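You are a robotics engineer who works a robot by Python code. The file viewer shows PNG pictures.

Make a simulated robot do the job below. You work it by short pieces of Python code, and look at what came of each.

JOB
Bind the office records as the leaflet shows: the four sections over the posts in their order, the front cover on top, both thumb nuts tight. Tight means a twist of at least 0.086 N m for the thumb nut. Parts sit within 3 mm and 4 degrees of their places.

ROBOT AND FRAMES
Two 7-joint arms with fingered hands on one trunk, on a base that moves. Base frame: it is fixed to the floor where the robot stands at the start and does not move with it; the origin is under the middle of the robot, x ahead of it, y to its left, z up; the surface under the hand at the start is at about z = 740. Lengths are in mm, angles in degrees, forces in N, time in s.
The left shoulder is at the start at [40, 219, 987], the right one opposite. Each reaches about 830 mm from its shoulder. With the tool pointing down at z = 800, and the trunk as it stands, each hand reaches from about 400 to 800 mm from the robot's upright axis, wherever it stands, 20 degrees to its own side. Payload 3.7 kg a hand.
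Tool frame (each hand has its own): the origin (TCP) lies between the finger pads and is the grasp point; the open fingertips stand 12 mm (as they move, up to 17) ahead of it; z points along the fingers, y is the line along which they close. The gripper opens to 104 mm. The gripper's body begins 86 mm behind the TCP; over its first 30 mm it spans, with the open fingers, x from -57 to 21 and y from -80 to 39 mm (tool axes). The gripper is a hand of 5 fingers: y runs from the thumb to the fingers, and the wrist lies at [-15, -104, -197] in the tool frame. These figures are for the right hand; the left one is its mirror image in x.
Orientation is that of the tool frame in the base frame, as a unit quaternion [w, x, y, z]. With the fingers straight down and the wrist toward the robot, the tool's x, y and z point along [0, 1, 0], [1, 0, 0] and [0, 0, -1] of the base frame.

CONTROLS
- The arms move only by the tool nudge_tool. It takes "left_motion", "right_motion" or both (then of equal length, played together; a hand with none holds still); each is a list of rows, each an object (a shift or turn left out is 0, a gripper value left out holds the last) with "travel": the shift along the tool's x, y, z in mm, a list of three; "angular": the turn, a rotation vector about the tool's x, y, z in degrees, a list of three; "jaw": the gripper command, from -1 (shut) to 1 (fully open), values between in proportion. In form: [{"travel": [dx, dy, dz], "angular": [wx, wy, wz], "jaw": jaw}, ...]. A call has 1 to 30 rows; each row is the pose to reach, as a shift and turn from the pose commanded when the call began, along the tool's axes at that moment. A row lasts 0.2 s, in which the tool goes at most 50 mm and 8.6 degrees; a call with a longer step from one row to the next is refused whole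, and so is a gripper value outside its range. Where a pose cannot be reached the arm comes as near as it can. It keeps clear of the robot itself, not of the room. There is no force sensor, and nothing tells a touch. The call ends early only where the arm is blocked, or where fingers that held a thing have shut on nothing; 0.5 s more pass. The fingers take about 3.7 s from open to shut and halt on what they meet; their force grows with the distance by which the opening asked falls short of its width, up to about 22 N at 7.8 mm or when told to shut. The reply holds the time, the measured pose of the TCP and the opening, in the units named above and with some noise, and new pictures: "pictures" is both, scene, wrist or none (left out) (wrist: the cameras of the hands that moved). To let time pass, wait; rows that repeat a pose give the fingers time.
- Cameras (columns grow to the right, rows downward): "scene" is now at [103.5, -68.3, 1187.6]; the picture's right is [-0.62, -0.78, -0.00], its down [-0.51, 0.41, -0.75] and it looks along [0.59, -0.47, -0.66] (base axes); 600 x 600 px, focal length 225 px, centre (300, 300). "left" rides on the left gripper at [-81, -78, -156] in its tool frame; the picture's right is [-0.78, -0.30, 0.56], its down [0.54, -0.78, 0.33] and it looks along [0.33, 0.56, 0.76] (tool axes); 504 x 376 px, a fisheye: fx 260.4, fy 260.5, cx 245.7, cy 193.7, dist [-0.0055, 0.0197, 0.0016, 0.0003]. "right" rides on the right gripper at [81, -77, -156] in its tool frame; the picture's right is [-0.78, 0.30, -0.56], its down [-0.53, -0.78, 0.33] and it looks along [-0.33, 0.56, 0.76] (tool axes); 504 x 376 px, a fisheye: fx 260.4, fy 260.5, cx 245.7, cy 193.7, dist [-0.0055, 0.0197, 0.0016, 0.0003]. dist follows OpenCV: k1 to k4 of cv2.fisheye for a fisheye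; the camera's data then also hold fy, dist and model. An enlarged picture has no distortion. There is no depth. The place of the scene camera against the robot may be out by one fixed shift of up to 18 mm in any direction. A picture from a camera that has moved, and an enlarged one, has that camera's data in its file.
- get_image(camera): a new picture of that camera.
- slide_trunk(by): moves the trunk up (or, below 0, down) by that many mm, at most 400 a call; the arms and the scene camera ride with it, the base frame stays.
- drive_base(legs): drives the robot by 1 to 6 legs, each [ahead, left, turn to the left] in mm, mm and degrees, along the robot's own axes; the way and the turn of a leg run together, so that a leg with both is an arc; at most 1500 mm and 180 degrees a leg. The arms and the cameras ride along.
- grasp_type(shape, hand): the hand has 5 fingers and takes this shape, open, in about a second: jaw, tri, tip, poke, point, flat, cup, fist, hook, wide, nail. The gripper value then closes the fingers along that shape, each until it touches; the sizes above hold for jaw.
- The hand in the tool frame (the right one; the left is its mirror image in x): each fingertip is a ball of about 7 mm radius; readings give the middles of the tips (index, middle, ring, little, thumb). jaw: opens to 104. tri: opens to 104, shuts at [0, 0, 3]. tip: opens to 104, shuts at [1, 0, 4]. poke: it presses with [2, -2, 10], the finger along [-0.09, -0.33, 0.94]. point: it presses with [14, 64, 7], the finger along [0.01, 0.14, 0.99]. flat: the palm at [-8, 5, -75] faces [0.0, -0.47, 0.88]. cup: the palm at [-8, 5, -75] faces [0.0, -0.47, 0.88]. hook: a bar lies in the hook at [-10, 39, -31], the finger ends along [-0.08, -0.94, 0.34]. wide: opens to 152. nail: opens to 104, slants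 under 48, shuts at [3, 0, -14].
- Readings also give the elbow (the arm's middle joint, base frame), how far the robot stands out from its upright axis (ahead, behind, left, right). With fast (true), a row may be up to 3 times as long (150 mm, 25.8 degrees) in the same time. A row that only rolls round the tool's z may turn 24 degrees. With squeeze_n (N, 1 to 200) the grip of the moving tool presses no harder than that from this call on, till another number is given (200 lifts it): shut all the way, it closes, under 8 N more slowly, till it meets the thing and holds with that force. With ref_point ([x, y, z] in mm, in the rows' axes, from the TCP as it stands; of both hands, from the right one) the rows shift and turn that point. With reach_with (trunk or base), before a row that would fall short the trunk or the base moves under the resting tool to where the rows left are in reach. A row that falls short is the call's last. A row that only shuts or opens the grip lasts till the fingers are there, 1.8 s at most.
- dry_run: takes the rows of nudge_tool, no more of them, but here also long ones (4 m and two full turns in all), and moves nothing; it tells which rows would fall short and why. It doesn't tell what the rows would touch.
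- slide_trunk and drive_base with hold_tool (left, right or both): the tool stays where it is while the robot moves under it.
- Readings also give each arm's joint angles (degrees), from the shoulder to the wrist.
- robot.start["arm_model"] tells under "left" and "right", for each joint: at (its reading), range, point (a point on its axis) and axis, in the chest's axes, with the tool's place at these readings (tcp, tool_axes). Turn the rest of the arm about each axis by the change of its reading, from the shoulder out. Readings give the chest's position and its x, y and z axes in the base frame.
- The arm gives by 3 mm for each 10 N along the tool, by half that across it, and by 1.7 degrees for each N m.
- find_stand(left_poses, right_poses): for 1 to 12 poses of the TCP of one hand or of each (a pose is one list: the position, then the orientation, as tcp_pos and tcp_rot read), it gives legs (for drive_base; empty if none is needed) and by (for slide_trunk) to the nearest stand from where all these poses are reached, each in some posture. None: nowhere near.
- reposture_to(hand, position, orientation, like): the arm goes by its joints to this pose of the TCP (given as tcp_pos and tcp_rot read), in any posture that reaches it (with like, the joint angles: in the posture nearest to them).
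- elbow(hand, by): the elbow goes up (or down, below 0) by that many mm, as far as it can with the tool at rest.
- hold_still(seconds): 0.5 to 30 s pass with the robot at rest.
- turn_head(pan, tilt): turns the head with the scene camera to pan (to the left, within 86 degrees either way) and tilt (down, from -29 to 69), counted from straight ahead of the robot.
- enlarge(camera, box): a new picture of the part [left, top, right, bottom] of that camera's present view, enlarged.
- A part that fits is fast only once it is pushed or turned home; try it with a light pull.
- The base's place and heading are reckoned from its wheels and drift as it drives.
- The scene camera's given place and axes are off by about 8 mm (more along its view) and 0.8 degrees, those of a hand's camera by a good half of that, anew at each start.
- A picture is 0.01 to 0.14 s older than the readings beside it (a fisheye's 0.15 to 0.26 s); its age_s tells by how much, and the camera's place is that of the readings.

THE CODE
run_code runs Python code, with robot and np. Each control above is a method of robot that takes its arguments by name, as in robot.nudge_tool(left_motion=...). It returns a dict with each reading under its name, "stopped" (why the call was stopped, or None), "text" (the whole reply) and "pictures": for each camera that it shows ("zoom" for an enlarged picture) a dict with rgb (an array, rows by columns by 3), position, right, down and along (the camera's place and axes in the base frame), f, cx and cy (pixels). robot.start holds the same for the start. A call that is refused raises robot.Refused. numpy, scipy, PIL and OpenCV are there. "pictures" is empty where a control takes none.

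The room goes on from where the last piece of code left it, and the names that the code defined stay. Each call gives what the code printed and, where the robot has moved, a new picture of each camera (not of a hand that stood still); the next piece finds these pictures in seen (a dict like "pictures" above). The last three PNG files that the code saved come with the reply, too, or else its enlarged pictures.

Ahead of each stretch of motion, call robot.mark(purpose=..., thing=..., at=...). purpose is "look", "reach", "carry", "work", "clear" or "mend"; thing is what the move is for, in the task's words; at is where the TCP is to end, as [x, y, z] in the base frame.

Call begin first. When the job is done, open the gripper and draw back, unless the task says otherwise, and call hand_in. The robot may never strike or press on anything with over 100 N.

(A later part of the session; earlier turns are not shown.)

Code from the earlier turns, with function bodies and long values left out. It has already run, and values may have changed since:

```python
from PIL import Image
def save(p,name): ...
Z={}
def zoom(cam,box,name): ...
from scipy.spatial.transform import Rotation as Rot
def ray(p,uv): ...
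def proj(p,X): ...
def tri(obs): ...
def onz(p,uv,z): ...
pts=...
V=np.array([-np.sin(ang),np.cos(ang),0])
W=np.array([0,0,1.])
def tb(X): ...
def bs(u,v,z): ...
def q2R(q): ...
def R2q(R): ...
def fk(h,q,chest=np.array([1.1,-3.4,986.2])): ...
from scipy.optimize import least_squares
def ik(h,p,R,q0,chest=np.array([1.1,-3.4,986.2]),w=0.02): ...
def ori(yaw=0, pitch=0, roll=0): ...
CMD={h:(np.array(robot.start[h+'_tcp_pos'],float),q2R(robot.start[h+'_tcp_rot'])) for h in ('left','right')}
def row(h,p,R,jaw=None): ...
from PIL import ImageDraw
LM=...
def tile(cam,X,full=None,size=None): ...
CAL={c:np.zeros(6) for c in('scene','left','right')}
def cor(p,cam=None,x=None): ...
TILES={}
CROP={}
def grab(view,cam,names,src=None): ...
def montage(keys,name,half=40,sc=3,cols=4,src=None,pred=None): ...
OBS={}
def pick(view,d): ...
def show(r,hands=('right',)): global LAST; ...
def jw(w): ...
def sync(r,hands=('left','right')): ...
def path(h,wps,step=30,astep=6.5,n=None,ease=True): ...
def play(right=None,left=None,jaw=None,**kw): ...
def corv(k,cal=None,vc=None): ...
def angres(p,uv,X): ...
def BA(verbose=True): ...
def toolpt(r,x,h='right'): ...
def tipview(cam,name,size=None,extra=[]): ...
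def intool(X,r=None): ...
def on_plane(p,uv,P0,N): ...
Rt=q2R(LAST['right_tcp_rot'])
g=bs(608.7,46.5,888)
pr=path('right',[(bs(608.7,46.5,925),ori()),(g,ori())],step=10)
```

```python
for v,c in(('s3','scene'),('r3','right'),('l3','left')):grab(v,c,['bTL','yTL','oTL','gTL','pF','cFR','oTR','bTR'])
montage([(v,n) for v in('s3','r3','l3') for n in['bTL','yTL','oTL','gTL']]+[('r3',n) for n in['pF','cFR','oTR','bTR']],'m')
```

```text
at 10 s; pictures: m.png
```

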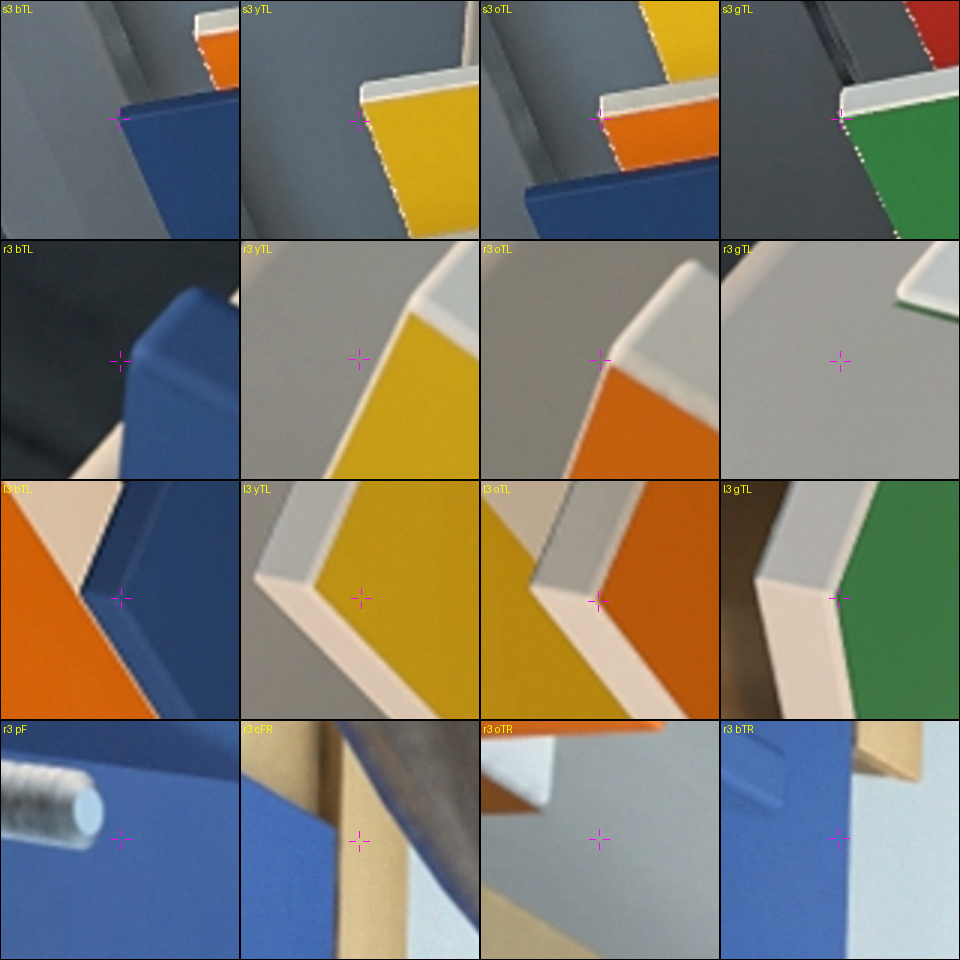

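```python
pick('s3',dict(bTL=(120,118),oTL=(599,119),gTL=(840,119)))
pick('r3',dict(bTL=(130,352),oTL=(606,358),gTL=(895,300),pF=(88,812),cFR=(335,830),oTR=(547,810),bTR=(784,812)))
pick('l3',dict(bTL=(120,599),oTL=(597,599),gTL=(837,594)))
BA()
```

```text
cost 53.27353428195725 rms mm 0.221188917680522 worst [(('l2', 'cFR'), np.float64(0.58)), (('l2', 'cNL'), np.float64(0.49)), (('s2', 'bTL'), np.float64(0.47)), (('s1', 'bd1'), np.float64(0.46))]
scene [ -3.88   6.14 -14.11  -0.2    0.77   0.58] [1.37 2.19 2.01 0.12 0.12 0.11]
left [ 1.06  2.36 -3.19 -0.35 -0.41 -0.33] [1.62 1.19 2.17 0.11 0.11 0.13]
right [-1.59  1.73 -3.22  0.04 -0.2  -0.43] [1.57 1.08 2.12 0.12 0.11 0.11]
l0 [ 0.14  0.04  0.15 -0.05  0.03  0.03]
l2 [-0.14 -0.01 -0.15  0.03 -0.04 -0.06]
l3 [ 0.01 -0.01 -0.02  0.01  0.    0.02]
r0 [-0.04  0.09 -0.01  0.03 -0.    0.02]
r2 [-0.59 -0.11  1.13  0.01  0.04  0.06]
r3 [ 0.67  0.03 -1.21 -0.04 -0.05 -0.11]
s0 [ 0.07  0.03  0.08 -0.    0.01 -0.01]
s1 [-0.06 -0.04 -0.09  0.   -0.   -0.01]
s2 [-0.01  0.02  0.   -0.01  0.    0.03]
s3 [-0.   -0.    0.    0.   -0.   -0.01]
bTL [571.02 154.2  914.62] [0.64 0.71 2.7 ]
bTR [572.   -61.73 914.99] [0.65 0.65 2.69]
bd1 [ 424.68 -429.6   753.14] [1.3  1.22 2.89]
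cFL [ 650.93 -111.09  774.51] [0.89 0.77 2.83]
cFR [ 652.02 -276.9   774.06] [1.   0.9  2.86]
cNL [ 435.28 -111.72  773.67] [0.88 0.88 2.72]
cNR [ 436.16 -277.64  773.74] [1.04 0.99 2.78]
gTL [497.95 150.88 896.12] [0.71 0.75 2.68]
gTR [498.62 -58.86 896.81] [0.71 0.7  2.68]
oTL [605.95 151.3  896.56] [0.62 0.71 2.72]
oTR [606.98 -58.69 896.72] [0.65 0.65 2.7 ]
pF [ 583.39 -127.02  803.98] [0.78 0.75 2.75]
pN [ 503.47 -127.44  803.59] [0.82 0.8  2.73]
yTL [642.01 151.42 896.41] [0.62 0.72 2.74]
yTR [642.6  -58.64 896.91] [0.7  0.65 2.73]
at 10 s; pictures: none, as the robot has not moved
```

```python
for v in('r0','r2','r3','l2','l3','s1','s2','s3'):
    ks=[k for k in TILES if k[0]==v];print(v,[tuple(np.round(tb(TILES[k]['position']),1)) for k in (ks[0],ks[-1])],np.round(TILES[ks[0]]['along']*1000,1))
print(intool(TILES['r3','pF']['position']))
def pnp(view):
    ks=[k for k in OBS if k[0]==view and k[1] in LM]
    def f(x):return np.concatenate([angres(cor(TILES[k],None,x),OBS[k],LM[k[1]]) for k in ks])/0.0005
    s=least_squares(f,np.zeros(6));return s.x,s.cost
def BA2(use,sv=(.3,.08)):
    views=sorted({k[0] for k in OBS});names=sorted({k[1] for k in OBS if k[1] in LM});cams=['scene','left','right'];ks=[k for k in OBS if k[1] in LM]
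    x0=np.r_[np.zeros(3),np.concatenate([CAL[c] for c in cams]),np.zeros(6*len(views)),np.concatenate([LM[n] for n in names])]
    vi=np.array([views.index(k[0]) for k in ks]);ci=np.array([cams.index(TILES[k]['cam']) for k in ks]);ni=np.array([names.index(k[1]) for k in ks])
    base=[cor(TILES[k],None,np.zeros(6)) for k in ks]
    R0=np.array([np.array([p['right'],p['down'],p['along']]).T for p in base]);P0=np.array([p['position'] for p in base])
    D0=np.array([R0[i].T@ray(base[i],OBS[k])[1] for i,k in enumerate(ks)])
    def f(x):
        g=x[:3];c=x[3:21].reshape(3,6);v=x[21:21+6*len(views)].reshape(-1,6);l=x[21+6*len(views):].reshape(-1,3)
        rr=np.hypot(D0[:,0],D0[:,1]);th=np.where(ci==0,np.arctan2(rr*(1+g[ci]*use),D0[:,2]),np.arctan2(rr,D0[:,2])*(1+g[ci]*use));D=np.c_[D0[:,:2]/rr[:,None]*np.sin(th)[:,None],np.cos(th)]
        A=np.cross(D,[0,1,0]);A/=np.linalg.norm(A,axis=1)[:,None];B=np.cross(D,A)
        y=c[ci]+v[vi];e=np.einsum('nji,nj->ni',R0,l[ni]-P0)-y[:,:3];e=Rot.from_rotvec(np.radians(y[:,3:])).inv().apply(e);L=np.linalg.norm(e,axis=1)
        return np.r_[(e*A).sum(1)/L/.0005,(e*B).sum(1)/L/.0005,g/.02,(c/np.array([[12,12,15,.8,.8,.8],[4,4,5,.45,.45,.45],[4,4,5,.45,.45,.45]])).ravel(),(v/np.repeat(sv,3)).ravel()]
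    s=least_squares(f,x0)
    with np.printoptions(precision=3):print(s.cost,s.x[:3]);print(s.x[3:21].reshape(3,6));print(views);print(s.x[21:21+6*len(views)].reshape(-1,6))
BA2(0);BA2(1);BA2(0,(1,.1))
```

```text
r0 [(np.float64(421.7), np.float64(-228.6), np.float64(1198.7)), (np.float64(421.7), np.float64(-228.6), np.float64(1198.7))] [ 557.  -333.2 -760.7]
r2 [(np.float64(534.9), np.float64(128.0), np.float64(1113.2)), (np.float64(534.9), np.float64(128.0), np.float64(1113.2))] [ 364.4 -542.3 -757. ]
r3 [(np.float64(530.9), np.float64(127.5), np.float64(1043.8)), (np.float64(530.9), np.float64(127.5), np.float64(1043.8))] [ 359.4 -540.1 -761. ]
l2 [(np.float64(449.1), np.float64(266.2), np.float64(1230.6)), (np.float64(449.1), np.float64(266.2), np.float64(1230.6))] [ 537.3 -369.9 -757.9]
l3 [(np.float64(448.6), np.float64(266.5), np.float64(1230.5)), (np.float64(448.6), np.float64(266.5), np.float64(1230.5))] [ 537.3 -369.9 -757.9]
s1 [(np.float64(123.3), np.float64(-17.6), np.float64(1335.4)), (np.float64(123.3), np.float64(-17.6), np.float64(1335.4))] [ 592.  -468.  -656.1]
s2 [(np.float64(125.4), np.float64(-14.6), np.float64(1337.3)), (np.float64(125.4), np.float64(-14.6), np.float64(1337.3))] [ 590.5 -468.9 -656.9]
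s3 [(np.float64(124.5), np.float64(-14.7), np.float64(1337.4)), (np.float64(124.5), np.float64(-14.7), np.float64(1337.4))] [ 590.9 -469.  -656.4]
[  81.9  -77.8 -154.7]
60.43225502301756 [0. 0. 0.]
[[ -3.571   7.002 -14.37   -0.17    0.754   0.551]
 [  1.438   3.011  -3.216  -0.348  -0.426  -0.363]
 [ -2.09    2.139  -3.171   0.07   -0.168  -0.444]]
['l0', 'l2', 'l3', 'r0', 'r2', 'r3', 's0', 's1', 's2', 's3']
[[ 0.114  0.061  0.187 -0.058  0.021  0.027]
 [-0.126 -0.03  -0.179  0.031 -0.042 -0.056]
 [ 0.02  -0.014 -0.019  0.016  0.008  0.018]
 [-0.     0.144 -0.032  0.013  0.006  0.018]
 [-0.573 -0.091  1.056  0.038  0.035  0.078]
 [ 0.561 -0.041 -1.035 -0.048 -0.046 -0.111]
 [ 0.083  0.039  0.143 -0.004  0.013 -0.01 ]
 [-0.071 -0.051 -0.13   0.005  0.001 -0.008]
 [-0.008  0.019 -0.021 -0.009  0.001  0.029]
 [-0.007 -0.003  0.002  0.006 -0.007 -0.005]]
57.6505906060453 [ 0.007 -0.003  0.001]
[[ -3.421   7.894 -10.828  -0.113   0.74    0.566]
 [  0.743   3.92   -4.233  -0.256  -0.316  -0.382]
 [ -2.446   2.205  -2.937   0.091  -0.14   -0.45 ]]
['l0', 'l2', 'l3', 'r0', 'r2', 'r3', 's0', 's1', 's2', 's3']
[[ 0.087  0.063  0.169 -0.058  0.019  0.014]
 [-0.113 -0.024 -0.163  0.036 -0.042 -0.039]
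 [ 0.03  -0.017 -0.021  0.014  0.012  0.014]
 [ 0.029  0.178 -0.04   0.001  0.023  0.011]
 [-0.596 -0.107  1.055  0.043  0.028  0.08 ]
 [ 0.553 -0.058 -1.025 -0.041 -0.056 -0.105]
 [ 0.074  0.002  0.004 -0.01   0.007 -0.004]
 [-0.062 -0.031 -0.048  0.01   0.001 -0.013]
 [-0.007  0.033  0.043 -0.004  0.002  0.023]
 [-0.008  0.001 -0.003  0.003 -0.002 -0.   ]]
38.870869772574416 [0. 0. 0.]
[[ -4.763   6.204 -12.957  -0.175   0.822   0.635]
 [  0.782   1.955  -2.226  -0.307  -0.4    -0.263]
 [ -1.671   1.243  -2.499   0.001  -0.163  -0.371]]
['l0', 'l2', 'l3', 'r0', 'r2', 'r3', 's0', 's1', 's2', 's3']
[[ 0.528 -0.041  0.256 -0.024  0.035  0.015]
 [-0.382  0.046 -0.326  0.002 -0.046 -0.057]
 [-0.098  0.117 -0.02   0.007 -0.008  0.03 ]
 [-0.412  0.292 -0.104  0.049  0.009  0.042]
 [-0.72  -0.186  1.309 -0.007  0.072  0.041]
 [ 1.028 -0.029 -1.305 -0.042 -0.09  -0.101]
 [ 0.239  0.024  0.067  0.008 -0.006 -0.002]
 [-0.257 -0.136 -0.172 -0.009  0.018 -0.01 ]
 [-0.007  0.132  0.007 -0.007  0.005  0.034]
 [-0.008  0.023  0.04   0.005 -0.004 -0.012]]
at 10 s; pictures: none, as the robot has not moved
```

```python
for k in [k for k in OBS if k[0]=='r3']:del OBS[k]
BA(False)
r=play(right=[CMD['right']],jaw=-1)
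for c,s in(('left',80),('right',110),('scene',60)):tipview(c,'t_'+c,s)
```

```text
cost 28.616913300210445 rms mm 0.20963508339215764 worst [(('l2', 'cFR'), np.float64(0.63)), (('l2', 'cNL'), np.float64(0.45)), (('s2', 'cFL'), np.float64(0.45)), (('s1', 'cFL'), np.float64(0.44))]
scene [ -3.69   5.   -12.37  -0.21   0.67   0.64] [1.29 2.16 1.98 0.12 0.11 0.11]
left [ 1.23  0.88 -3.05 -0.4  -0.5  -0.29] [1.58 1.16 2.12 0.11 0.1  0.12]
right [-1.53  1.34 -2.29  0.15 -0.23 -0.35] [1.53 1.09 2.06 0.12 0.11 0.12]
pF [ 583.69 -125.94  805.62] [0.74 0.73 2.71]
pN [ 504.16 -126.42  805.07] [0.79 0.78 2.69]
t 11.0 stopped None chest [2.9, -0.8, 1136.7]
right tb [609.4  47.4 886.8] err [ 0.7  0.9 -1.2] rot err [ 0.2  0.  -0.1] w 1.1 q [59.6, 36.6, -56.5, 98.0, 31.5, -94.8, 69.3] elbow [ 415.4 -240.8 1012.2]
  tips [[3.5, 5.5, 4.0], [-11.7, 5.7, 3.4], [-28.2, 6.2, 0.8], [-42.6, 3.5, -11.8], [-1.1, -8.8, 1.8]]
at 11 s; pictures: scene, right, t_left.png, t_right.png, t_scene.png
```

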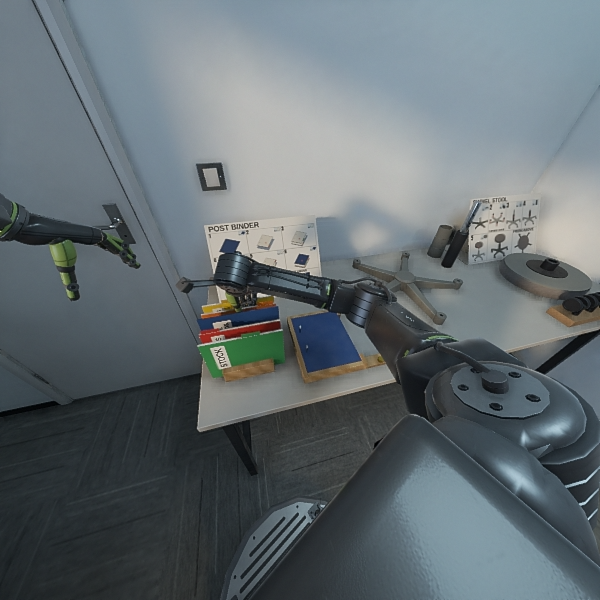

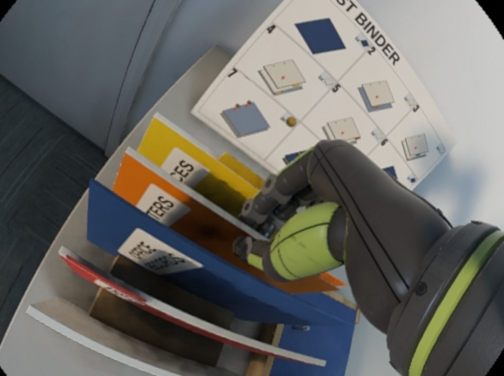

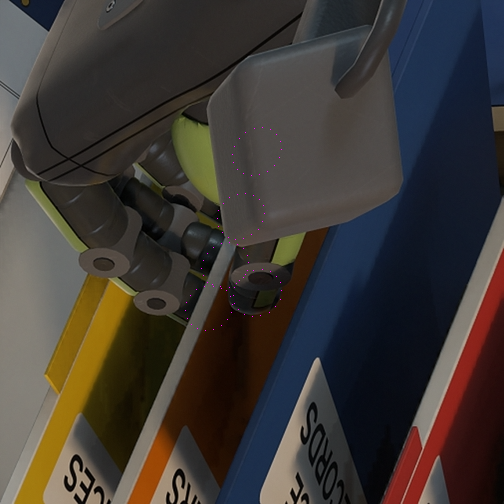

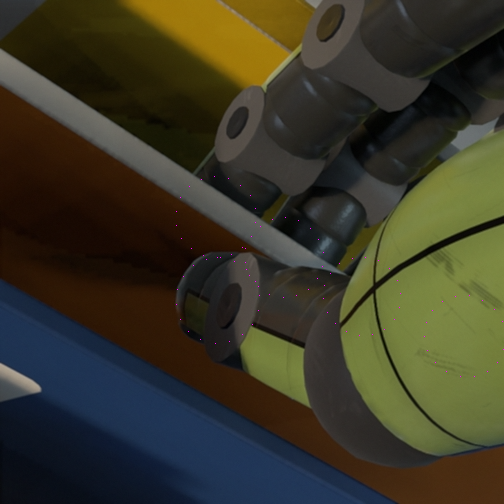

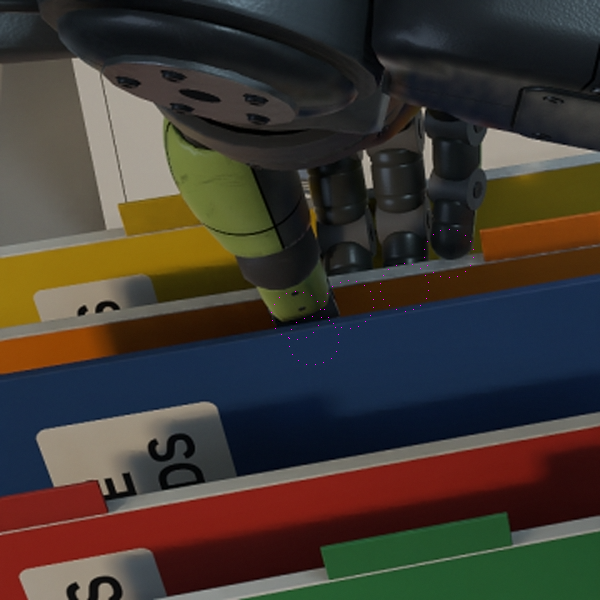

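```python
robot.mark(purpose='carry',thing='orange section',at=[float(x) for x in bs(544,-250,805)])
r=play(right=path('right',[(bs(609,46.5,945),ori())],step=12))
def z2(cam,X,size,name):
    p=tile(cam,X,cor(robot.get_image(camera=cam)['pictures'][cam],cam),size);Z[name]=cor(p);save(p,name+'.png');return p
z2('left',bs(609,46,900),190,'a');z2('right',bs(609,46,900),300,'b');z2('scene',bs(609,46,900),130,'c')
```

```text
t 12.6 stopped None chest [3.0, -0.8, 1137.0]
right tb [609.6  47.1 944.4] err [ 0.6  0.6 -0.6] rot err [0.3 0.  0.1] w 0.5 q [65.9, 36.2, -54.5, 98.6, 35.8, -100.9, 67.4] elbow [ 428.4 -230.8 1038.6]
  tips [[4.6, 7.1, 3.5], [-10.8, 5.2, 2.7], [-26.9, 2.0, -1.3], [-42.3, 2.4, -13.5], [1.8, -8.3, 2.2]]
at 13 s; pictures: scene, right, a.png, b.png, c.png
```

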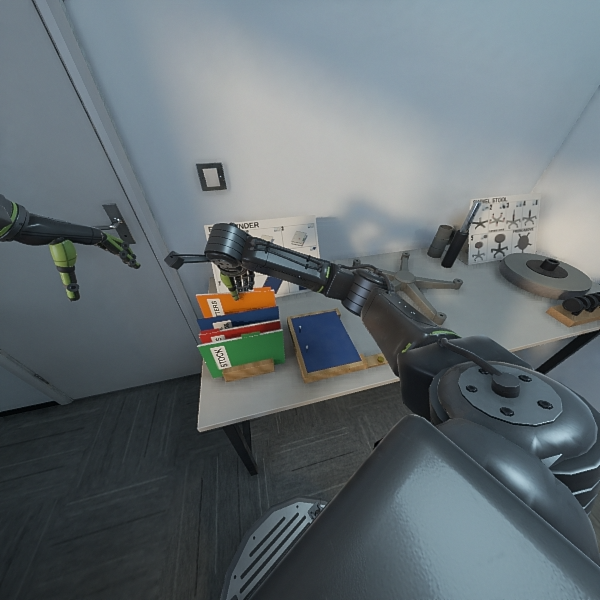

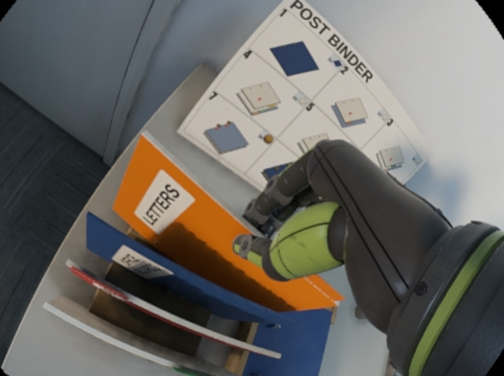

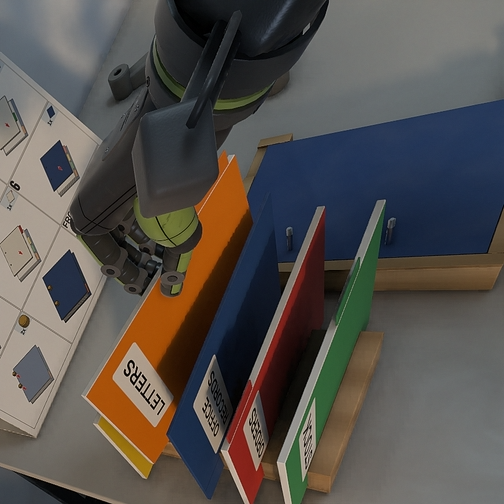

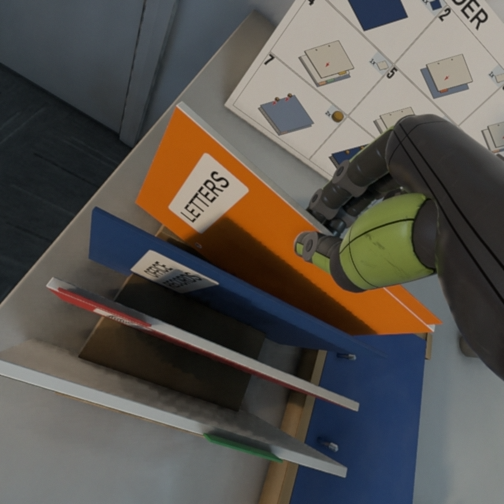

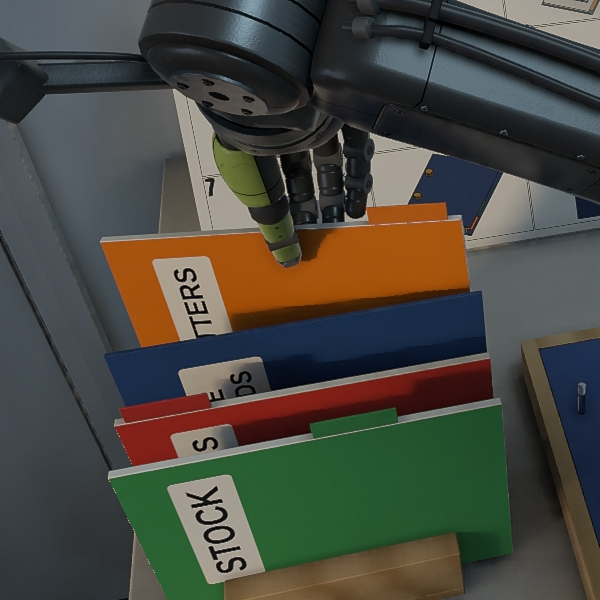

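```python
for n,o in dict(TL=[('c',(100,241)),('a',(86,398)),('b',(176,107))],TR=[('c',(462,219)),('a',(234,155)),('b',(429,333))],BL=[('a',(152,465)),('b',(135,201))],gTL=[('c',(108,478)),('a',(284,461))],bTL=[('c',(104,357)),('a',(168,435)),('b',(91,211))],gTR=[('c',(500,403)),('a',(386,200)),('b',(346,477))]).items():
    X,e=tri(o);print(n,tb(X),intool(X),e)
print('yTL',tb(onz('a',(98,424),898.4)))
for v,c in(('s4','scene'),('l4','left')):grab(v,c,['bTL','yTL','gTR','gTL','pF','pN'])
montage([(v,n) for v in('s4','l4') for n in['bTL','yTL','gTR','gTL','pF','pN']],'m')
```

```text
TL [628.5 150.6 952.9] [103.5  18.6  -8.5] [1.2 0.9 1.2]
TR [591.5 -54.7 957.2] [-101.9  -18.   -12.7] [2.  1.4 3.3]
BL [621.2 148.3 803.3] [101.1  12.  141. ] [0. 0.]
gTL [499.  150.1 899. ] [ 102.7 -110.6   45.9] [0.9 0.9]
bTL [572.2 154.2 915.9] [107.  -37.5  28.7] [0.2 0.6 0.4]
gTR [500.2 -57.8 897.7] [-105.2 -109.    47.1] [0.2 0.8 0.7]
yTL [641.4 151.  898.4]
at 13 s; pictures: m.png
```

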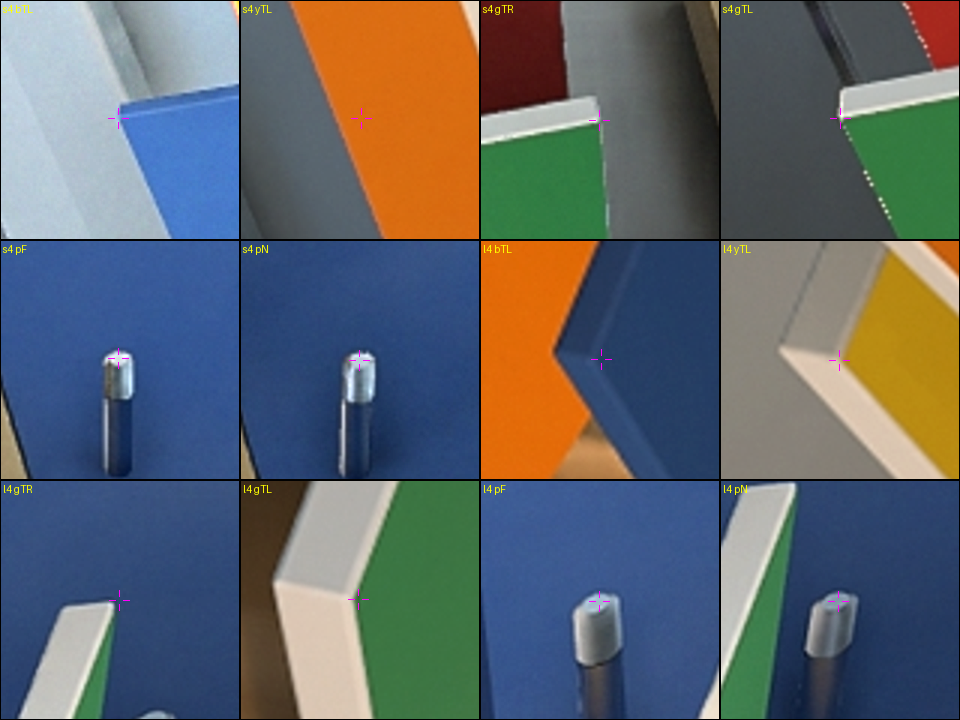

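```python
def frame(xs,zs):
    x=xs/np.linalg.norm(xs);y=np.cross(zs,x);y/=np.linalg.norm(y);return np.array([x,y,np.cross(x,y)]).T
SH=(np.array([0.8,0.3,-10.6]),frame(np.array([205.4,36.6,4.2]),np.array([-2.4,-6.6,149.5])))  # sheet in tool
def tool_for(ps,Rs):
    R=Rs@SH[1].T;return (ps-R@SH[0],R)
w=[tool_for(bs(609,15,972),ori()),tool_for(bs(609,-190,984),ori()),tool_for(bs(580,-262,950),ori(-45,42)),tool_for(bs(544,-268,868),ori(-90,84))]
pr=path('right',w,step=30,astep=7)
print(len(pr))
print(robot.dry_run(right_motion=[row('right',*x) for x in pr[::2]])['text'])
pr=path('right',w,n=30,astep=6.8);print(len(pr))
```

```text
30
every row is in reach
right fingertips at the last pose, as now bent (base frame): [[388.0, -467.0, 865.0], [374.0, -461.0, 864.0], [357.0, -459.0, 864.0], [339.0, -464.0, 864.0], [383.0, -464.0, 879.0]]
30
at 13 s; pictures: scene
```

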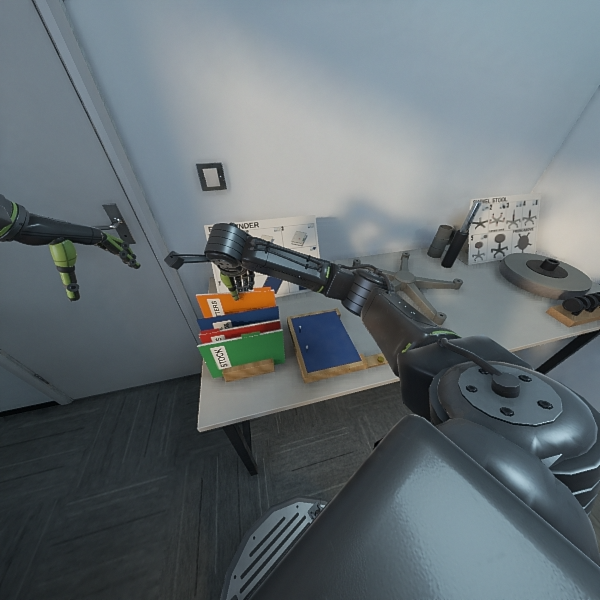

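```python
w[2]=tool_for(bs(575,-264,940),ori(-52,50))
r=play(right=path('right',w[:3],step=28,astep=6.5))
def sheet_world(r=None):
    r=r or LAST;R=q2R(r['right_tcp_rot']);return np.array(r['right_tcp_pos'])+R@SH[0],R@SH[1]
DIM=(105,148,136)
def sheet_pts():
    a,b,h=DIM
    return dict(TL=[a,0,0],TR=[-a,0,0],BL=[a,0,b],BR=[-a,0,b],hF=[40,0,h],hN=[-40,0,h])
def overview(cam,size,name):
    ps,Rs=sheet_world();p=z2(cam,ps+Rs@[0,0,75],size,name);im=Image.fromarray(p['rgb']);d=ImageDraw.Draw(im)
    for k,x in sheet_pts().items():c=proj(Z[name],ps+Rs@x);d.ellipse([c[0]-2,c[1]-2,c[0]+2,c[1]+2],outline=(255,0,255))
    im.save(name+'.png')
overview('scene',130,'c');overview('left',150,'a');overview('right',260,'b')
```

```text
t 18.1 stopped None chest [2.3, -3.0, 1136.8]
right tb [ 571.2 -258.4  933.1] err [ 1.6 -0.3  0.1] rot err [ 0.1 -0.2  0.1] w 0.0 q [47.3, 81.3, -39.2, 82.9, 95.3, -93.4, 70.1] elbow [ 314.6 -438.8 1110.1]
  tips [[6.6, 6.2, 4.1], [-11.4, 6.0, 2.6], [-28.1, 3.2, 0.0], [-42.2, 3.7, -13.1], [-1.4, -8.1, 2.1]]
at 18 s; pictures: scene, right, c.png, a.png, b.png
```

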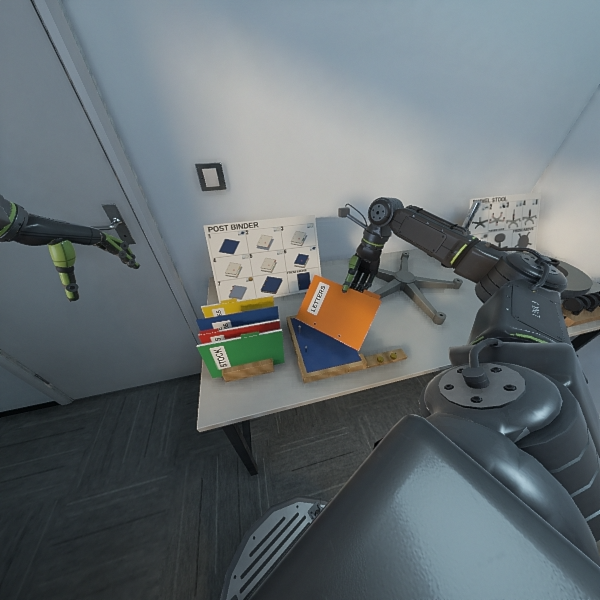

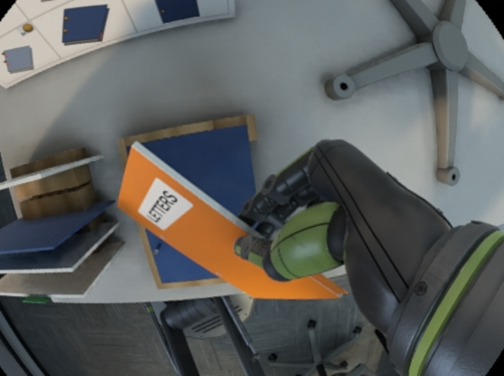

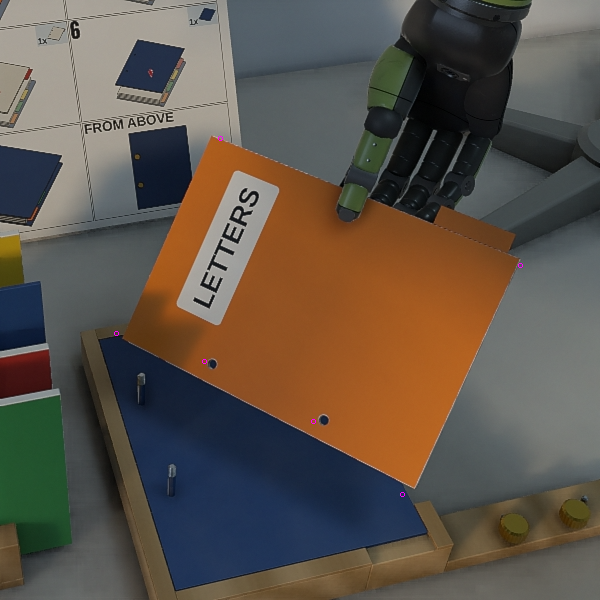

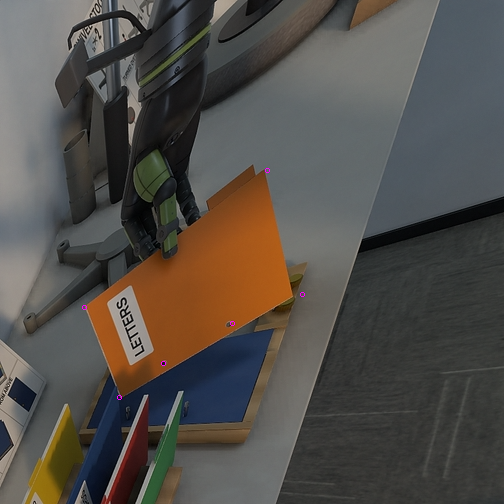

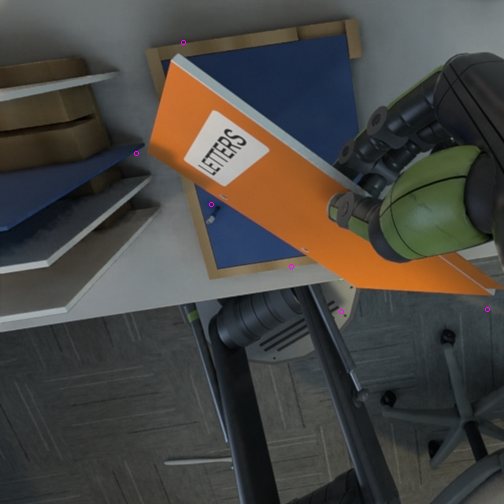

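```python
def fit_sheet(obs,r=None,quiet=False):
    global SH,SW
    r=r or LAST;ps,Rs=sheet_world(r);sp=sheet_pts()
    def pose(x):return ps+x[:3],Rs@Rot.from_rotvec(np.radians(x[3:])).as_matrix()
    def f(x):
        p,R=pose(x);return np.concatenate([angres(Z[c] if isinstance(c,str) else c,uv,p+R@sp[n]) for c,n,uv in obs])/0.0007
    s=least_squares(f,np.zeros(6),loss='soft_l1');p,R=pose(s.x);SW=(p,R)
    Rt=q2R(r['right_tcp_rot']);SH=(Rt.T@(p-np.array(r['right_tcp_pos'])),Rt.T@R)
    if not quiet:print('res',np.round(np.linalg.norm(s.fun.reshape(-1,2),axis=1),1))
    print('sheet in tool',SH[0],np.degrees(Rot.from_matrix(SH[1]).as_rotvec()),'| origin',tb(p),'hF',tb(p+R@sp['hF']),'hN',tb(p+R@sp['hN']),'vs flat',np.degrees(Rot.from_matrix(ori(-90,90).T@R).as_rotvec()))
ob={'c':dict(TL=(213,137),TR=(520,259),BL=(123,339),BR=(414,488),hF=(212,364),hN=(323.5,420)),'a':dict(TL=(87,307),TR=(265,169),BL=(121,395),BR=(293,297),hF=(163.5,363),hN=(229.5,325)),'b':dict(TL=(172,59),TR=(494,295),BL=(149,150),BR=(352,287),hF=(223,197),hN=(305,250))}
fit_sheet([(c,n,uv) for c in ob for n,uv in ob[c].items()])
for n in ob['c']:
    X,e=tri([(c,ob[c][n]) for c in ob]);print(n,SW[1].T@(X-SW[0]),e)
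def over_posts(h,pitch,dv=0):
    # sheet pose with the holes' middle (underside) h above the post tips
    x=LM['pF']-LM['pN'];x[2]=0;x/=np.linalg.norm(x);R=np.array([x,-W,np.cross(x,-W)]).T@Rot.from_rotvec([np.radians(pitch-90),0,0]).as_matrix()
    c=(LM['pF']+LM['pN'])/2+h*W+dv*V
    return c-R@[0,TH,DIM[2]],R
TH=5
tgt=tool_for(*over_posts(22,83));print(tb(tgt[0]))
pr=path('right',[tgt],step=15,astep=5.5);pr+=[pr[-1]]
r=play(right=pr)
overview('scene',130,'c');overview('left',150,'a');overview('right',260,'b')
```

```text
res [ 5.   9.5  1.4  5.9  3.7  4.8  6.7  8.5 10.4  6.4  3.7  4.4 11.2  3.7  7.7 16.6  3.9  0.7]
sheet in tool [ -0.    0.4 -11.3] [-3.  -2.3  5.5] | origin [ 576.4 -265.3  940.4] hF [ 545.6 -165.   845.1] hN [ 486.2 -218.4  841.6] vs flat [-42.6 -38.7 -18.9]
TL [105.2  -0.8   2. ] [1.8 1.1 1.1]
TR [-102.9   -2.8   -2. ] [1.5 2.9 2.1]
BL [104.3   0.1 146.2] [2.6 2.2 1. ]
BR [-102.8   -2.5  146.7] [0.9 2.8 3.2]
hF [ 40.4  -1.4 135. ] [1.2 0.5 0.9]
hN [-39.7  -1.3 135.1] [1.4 1.7 1. ]
[ 545.1 -249.2  848.5]
t 21.2 stopped None chest [1.9, -3.0, 1136.8]
right tb [ 546.2 -250.2  848.6] err [ 1.1 -0.9  0.1] rot err [-0.3 -0.   0.1] w 0.4 q [21.1, 92.9, -58.7, 81.1, 161.5, -54.9, 61.8] elbow [ 275.2 -462.2 1139.1]
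  tips [[7.9, 7.0, 4.6], [-11.4, 6.0, 2.6], [-26.8, 3.6, -0.1], [-42.4, 4.2, -12.7], [0.8, -7.6, 2.8]]
at 21 s; pictures: scene, right, c.png, a.png, b.png
```

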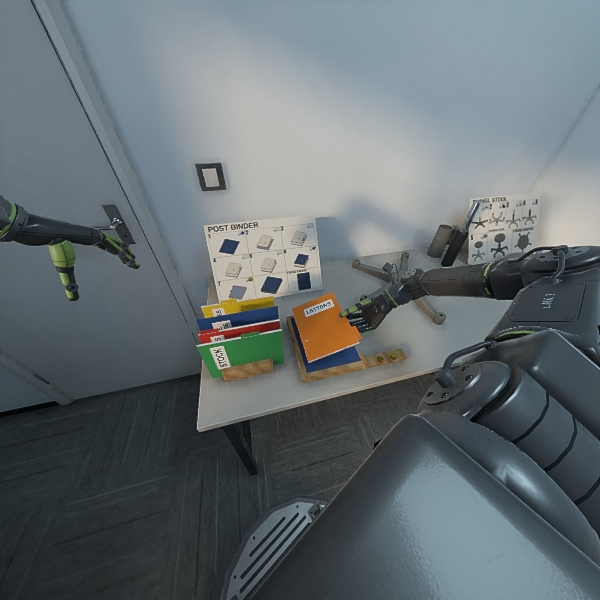

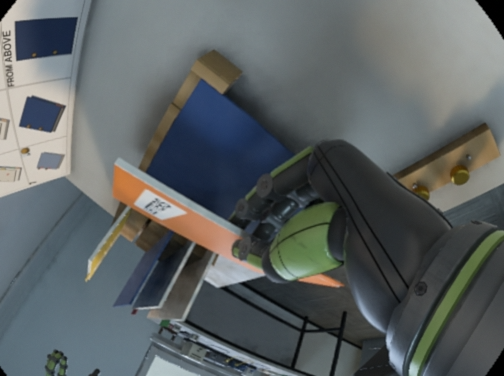

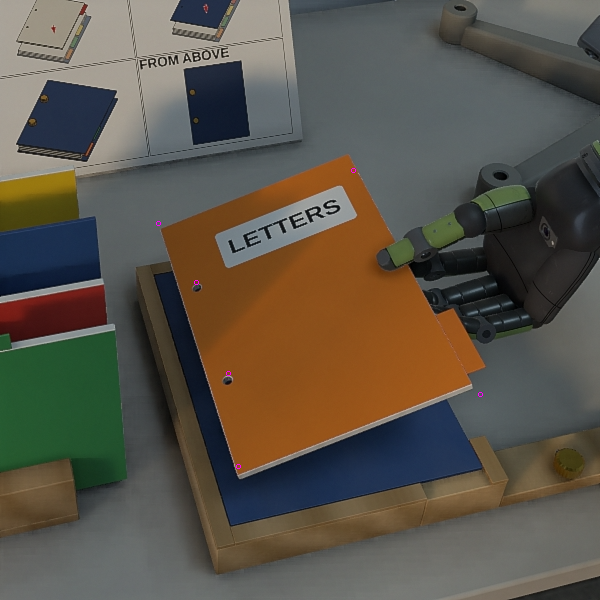

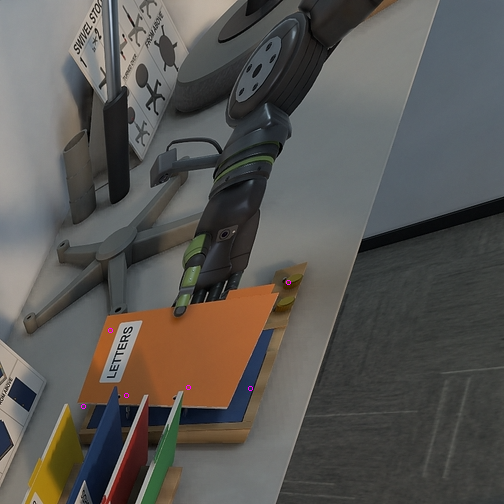

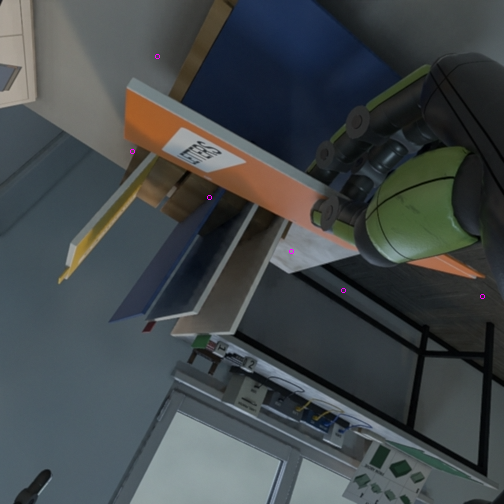

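```python
ob={'c':dict(TL=(348,154),TR=(472,385),BL=(159,226),BR=(239,474),hF=(196.5,288),hN=(227.5,380.5)),'a':dict(TL=(109,316),TR=(279,292),BL=(79,402),BR=(226,407)),'b':dict(TL=(127,89),TR=(476,278),BL=(126,136))}
fit_sheet([(c,n,uv) for c in ob for n,uv in ob[c].items()])
VN=[4]
def sheet_tiles(cams=('scene','left'),lm=('cNL','cNR','cFL','cFR','gTR','bTL')):
    VN[0]+=1;ps,Rs=sheet_world();src=dict(LM);sp={k:ps+Rs@x for k,x in sheet_pts().items()};src.update(sp)
    for c in cams:
        v=c[0]+str(VN[0]);ns=list(sp)+list(lm);grab(v,c,ns,src);montage([(v,n) for n in ns],'m_'+c,src=src)
sheet_tiles(('scene','left','right'),('cNL','cNR','cFR','yTR','gTR','bTL'))
```

```text
res [15.6 22.2 14.  12.9  8.   5.2  5.2  7.4 14.6 15.7 23.6  0.6  0.5]
sheet in tool [  2.2  -5.9 -10.3] [-14.2  -0.2  -3.5] | origin [ 547.5 -260.1  855.4] hF [ 595.  -131.5  819.1] hN [ 516.  -130.7  806.6] vs flat [-18.5   2.   -8.8]
at 21 s; pictures: m_scene.png, m_left.png, m_right.png
```

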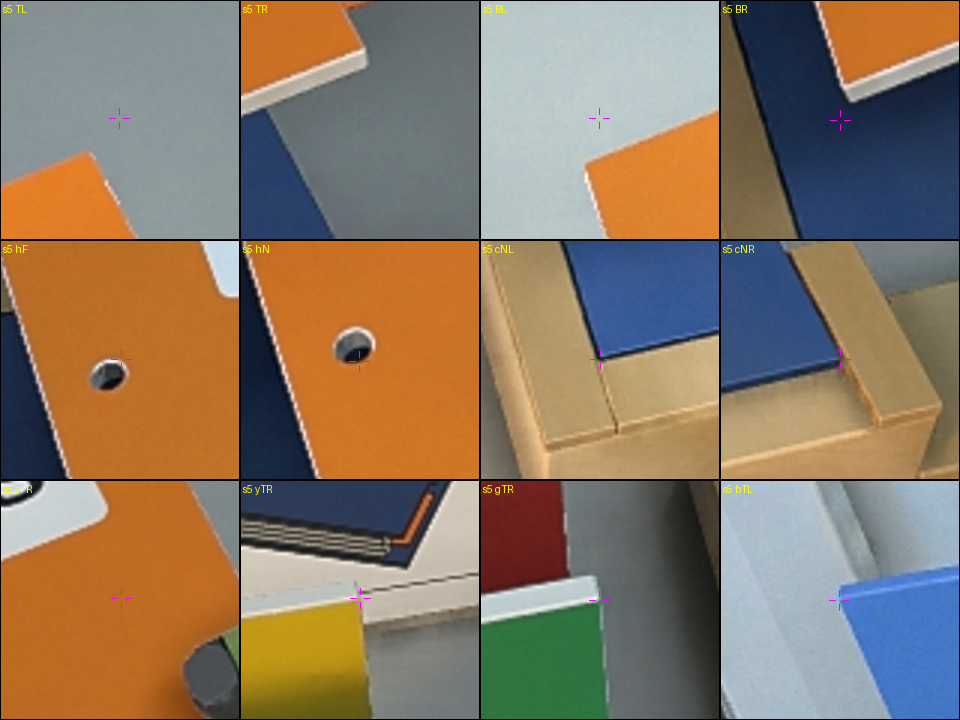

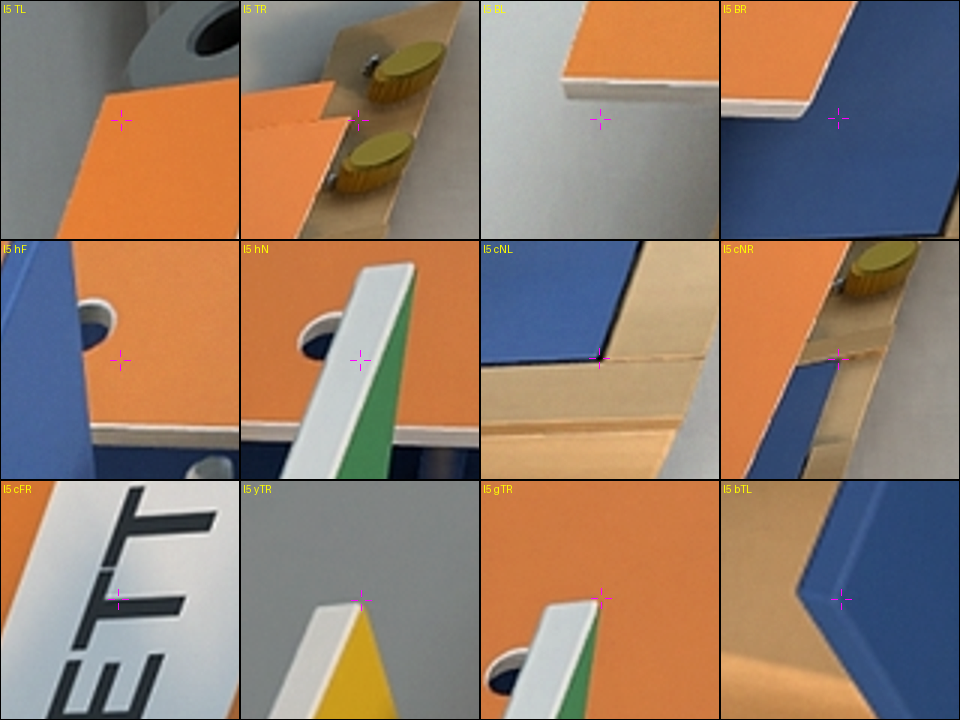

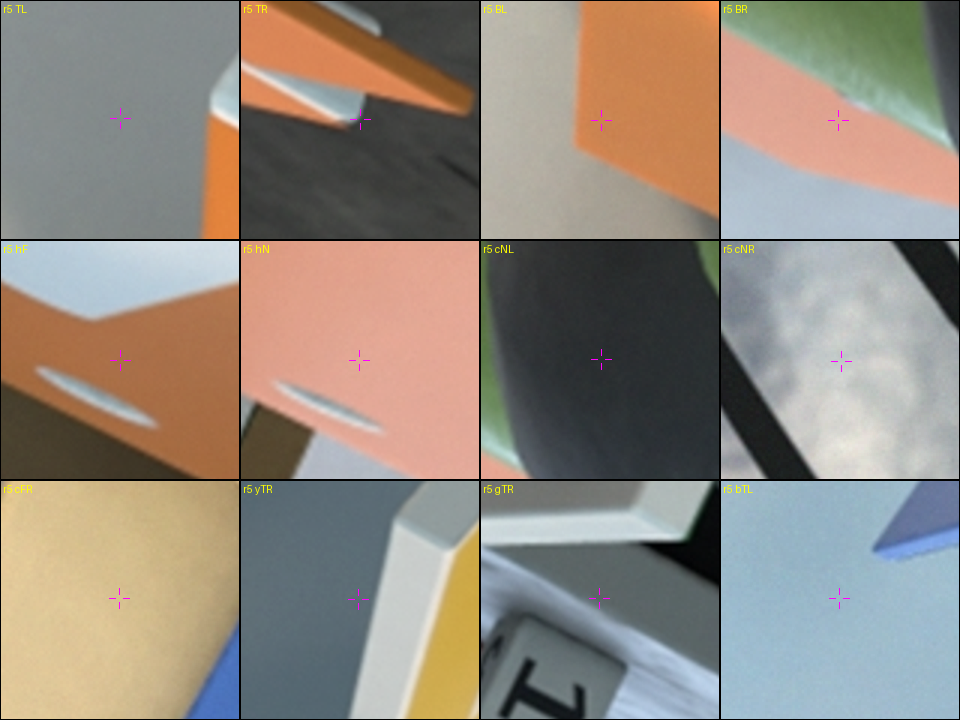

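```python
pick('s5',dict(TL=(91,151),TR=(365,48),BL=(584,164),BR=(844,85),hF=(109,375),hN=(353,346),cNL=(600,357),cNR=(842,359),yTR=(359,597),gTR=(600,598),bTL=(838,598)))
pick('l5',dict(TL=(106,95),TR=(349,117),BL=(562,76),BR=(811,101),cNL=(599,359),cNR=(838,360),yTR=(361,600),gTR=(599,599),bTL=(837,599)))
pick('r5',dict(TL=(208,112),TR=(352,129),BL=(575,147),hF=(96,398),hN=(328,407),yTR=(448,551),gTR=(688,541),bTL=(890,561)))
def add_free(n):
    sp=sheet_pts()
    for nm in sp:
        ks=[(c+str(n),nm) for c in 'slr' if (c+str(n),nm) in OBS]
        if len(ks)>=2:
            LM[nm+str(n)]=SW[0]+SW[1]@sp[nm]
            for k in ks:TILES[k[0],nm+str(n)]=TILES[k];OBS[k[0],nm+str(n)]=OBS[k]
add_free(5);BA()
def fit_view(n,cams='slr'):
    fit_sheet([(corv(k),k[1],OBS[k]) for k in OBS if k[0] in[c+str(n) for c in cams] and k[1] in sheet_pts()])
fit_view(5)
for n in sheet_pts():print(n,SW[1].T@(LM[n+'5']-SW[0]))
```

```text
cost 306.18407461809795 rms mm 1.7174948439114852 worst [(('s5', 'BL5'), np.float64(14.01)), (('s5', 'hF5'), np.float64(7.84)), (('s5', 'TL5'), np.float64(6.18)), (('l5', 'TR5'), np.float64(5.11))]
scene [ -4.73   8.01 -12.78  -0.18   0.7    0.71] [1.1  1.22 1.39 0.11 0.1  0.09]
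left [ 1.56  2.   -2.37 -0.57 -0.41 -0.25] [0.83 0.78 1.27 0.09 0.09 0.1 ]
right [-3.51  2.09 -1.99  0.07 -0.31 -0.28] [0.74 0.5  1.01 0.09 0.09 0.09]
l0 [ 0.01  0.07  0.37  0.03 -0.15  0.06]
l2 [-0.11  0.15 -0.33  0.04 -0.02 -0.04]
l3 [ 0.05  0.05 -0.09  0.    0.03  0.04]
l5 [ 0.06 -0.26  0.05 -0.1   0.1  -0.07]
r0 [-0.09 -0.1   0.18  0.12  0.   -0.01]
r2 [-0.06 -0.05  0.24  0.    0.02 -0.04]
r5 [ 0.13  0.18 -0.55 -0.12 -0.04  0.04]
s0 [ 0.06 -0.13  0.02 -0.   -0.02 -0.  ]
s1 [-0.02 -0.08 -0.03 -0.01  0.   -0.02]
s2 [ 0.04 -0.02  0.06 -0.03  0.01  0.02]
s3 [ 0.    0.    0.01 -0.    0.   -0.01]
s5 [-0.09  0.24 -0.06  0.04  0.01  0.02]
BL5 [ 661.2  -117.97  829.49] [0.59 0.57 0.64]
BR5 [ 455.06 -118.77  793.53] [0.73 0.62 0.98]
TL5 [ 651.39 -256.1   869.67] [0.68 0.74 0.71]
TR5 [ 447.42 -259.16  843.63] [0.87 0.94 0.77]
bTL [570.28 155.28 914.26] [0.58 0.52 0.83]
bTR [571.39 -60.06 913.81] [0.54 0.41 0.78]
bd1 [ 424.31 -426.63  751.23] [0.97 0.91 1.12]
cFL [ 649.85 -108.88  773.73] [0.73 0.53 0.9 ]
cFR [ 651.21 -274.36  772.52] [0.71 0.7  0.89]
cNL [ 434.77 -109.5   773.  ] [0.71 0.52 0.83]
cNR [ 435.82 -275.1   772.25] [0.79 0.63 0.9 ]
gTL [497.24 152.07 895.95] [0.64 0.53 0.86]
gTR [498.04 -57.2  895.8 ] [0.59 0.41 0.77]
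hF5 [ 595.67 -128.14  823.15] [0.61 0.65 0.64]
hN5 [ 516.8  -127.62  811.81] [0.68 1.23 0.81]
oTL [604.94 152.49 896.25] [0.58 0.53 0.81]
oTR [606.07 -56.96 895.67] [0.54 0.42 0.77]
pF [ 582.53 -124.87  803.03] [0.6  0.48 0.77]
pN [ 502.85 -125.3   802.59] [0.64 0.48 0.81]
yTL [640.89 152.6  896.1 ] [0.6  0.55 0.8 ]
yTR [641.86 -56.83 895.49] [0.53 0.43 0.7 ]
res [19.1 17.2 26.5  8.1 16.4  7.   1.6  3.9  2.7  4.2 10.4  0.9  1.5  0.6  1.2]
sheet in tool [ 2.4 -7.5 -8.3] [-12.8   0.3  -3. ] | origin [ 547.6 -257.9  856.9] hF [ 595.7 -128.8  823.5] hN [ 516.6 -127.2  811.6] vs flat [-17.1   2.4  -8.3]
TL [104.5   1.5   4.6]
TR [-101.    -0.8   -3.7]
BL [105.4   0.1 148.7]
BR [-103.7    6.2  145.4]
hF [ 39.9   0.1 136.7]
hN [-39.8  -0.1 135.5]
at 21 s; pictures: none, as the robot has not moved
```

```python
for nm in sheet_pts():
    LM.pop(nm+'5',None)
BA()
for c in('r','l','lr','s'):print(c);fit_view(5,c)
overview('scene',130,'c');overview('left',150,'a');overview('right',260,'b')
print([Z[k]['age_s'] for k in 'cab'])
```

```text
cost 35.32030512964195 rms mm 0.2057136721519634 worst [(('l2', 'cFR'), np.float64(0.63)), (('l2', 'cNL'), np.float64(0.48)), (('l2', 'bd1'), np.float64(0.46)), (('s1', 'cFL'), np.float64(0.45))]
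scene [ -4.98   8.95 -10.96  -0.26   0.77   0.76] [1.1  1.09 1.36 0.1  0.1  0.09]
left [ 2.9   3.24 -0.13 -0.35 -0.43 -0.15] [0.83 0.74 1.23 0.09 0.09 0.1 ]
right [-4.96  2.67  0.3   0.06 -0.23 -0.22] [0.67 0.49 1.   0.09 0.09 0.09]
l0 [ 0.01  0.01  0.32 -0.03 -0.07  0.02]
l2 [-0.15 -0.01 -0.18  0.01 -0.01 -0.05]
l3 [ 0.04  0.02 -0.05  0.    0.03  0.03]
l5 [ 0.12  0.01 -0.06  0.    0.04 -0.  ]
r0 [-0.06  0.07 -0.25  0.03 -0.06  0.01]
r2 [ 0.21  0.05  0.24 -0.07  0.06 -0.01]
r5 [-0.18 -0.09  0.01  0.03 -0.01 -0.  ]
s0 [ 0.02 -0.01 -0.07  0.01 -0.01 -0.  ]
s1 [-0.03 -0.04 -0.04  0.    0.   -0.01]
s2 [ 0.01  0.02  0.04 -0.01  0.01  0.03]
s3 [ 0.   -0.    0.01  0.    0.   -0.  ]
s5 [-0.    0.03  0.06 -0.01  0.   -0.01]
bTL [570.86 154.71 911.74] [0.55 0.52 0.76]
bTR [571.37 -60.61 911.45] [0.53 0.4  0.73]
bd1 [ 423.51 -426.58  749.29] [0.95 0.92 1.07]
cFL [ 649.68 -109.58  771.4 ] [0.72 0.51 0.85]
cFR [ 650.51 -274.91  770.5 ] [0.71 0.7  0.86]
cNL [ 434.71 -109.77  770.6 ] [0.68 0.52 0.75]
cNR [ 435.26 -275.25  770.17] [0.77 0.64 0.84]
gTL [497.84 151.71 893.41] [0.61 0.52 0.77]
gTR [498.07 -57.58 893.45] [0.57 0.41 0.71]
oTL [605.5  151.83 893.77] [0.56 0.52 0.75]
oTR [606.04 -57.6  893.34] [0.52 0.42 0.72]
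pF [ 582.34 -125.43  800.81] [0.58 0.47 0.72]
pN [ 502.71 -125.68  800.33] [0.62 0.48 0.74]
yTL [641.43 151.85 893.62] [0.58 0.54 0.75]
yTR [641.5  -57.6  893.59] [0.51 0.41 0.65]
r
res [0.  0.1 0.2 0.3 0. ]
sheet in tool [ 1.3 -5.9 -5.5] [-12.8   0.8  -3.1] | origin [ 546.8 -255.3  855. ] hF [ 596.2 -126.6  821.9] hN [ 517.2 -124.2  809.8] vs flat [-17.    3.   -8.5]
l
res [0.1 0.1 0.1 0.1]
sheet in tool [  2.5  -4.2 -10. ] [-12.7   0.6  -3.4] | origin [ 547.9 -259.9  853.7] hF [ 597.  -131.   820.9] hN [ 518.  -128.9  808.3] vs flat [-17.    2.8  -8.8]
lr
res [0.8 3.7 2.7 4.4 0.6 4.  2.2 0.3 0.7]
sheet in tool [ 1.2 -6.4 -6.6] [-12.8   1.   -3.2] | origin [ 546.6 -256.3  855.5] hF [ 596.4 -127.7  822.6] hN [ 517.4 -125.2  810.2] vs flat [-17.    3.1  -8.6]
s
res [0.1 0.  0.1 0.3 0.2 0.4]
sheet in tool [ 3.8 -2.3 -8. ] [-12.9  -2.    3.3] | origin [ 549.5 -258.1  851.9] hF [ 591.1 -128.2  813.1] hN [ 511.1 -128.1  810.4] vs flat [-17.2   0.4  -2. ]
[0.045, 0.198, 0.237]
at 21 s; pictures: c.png, a.png, b.png
```

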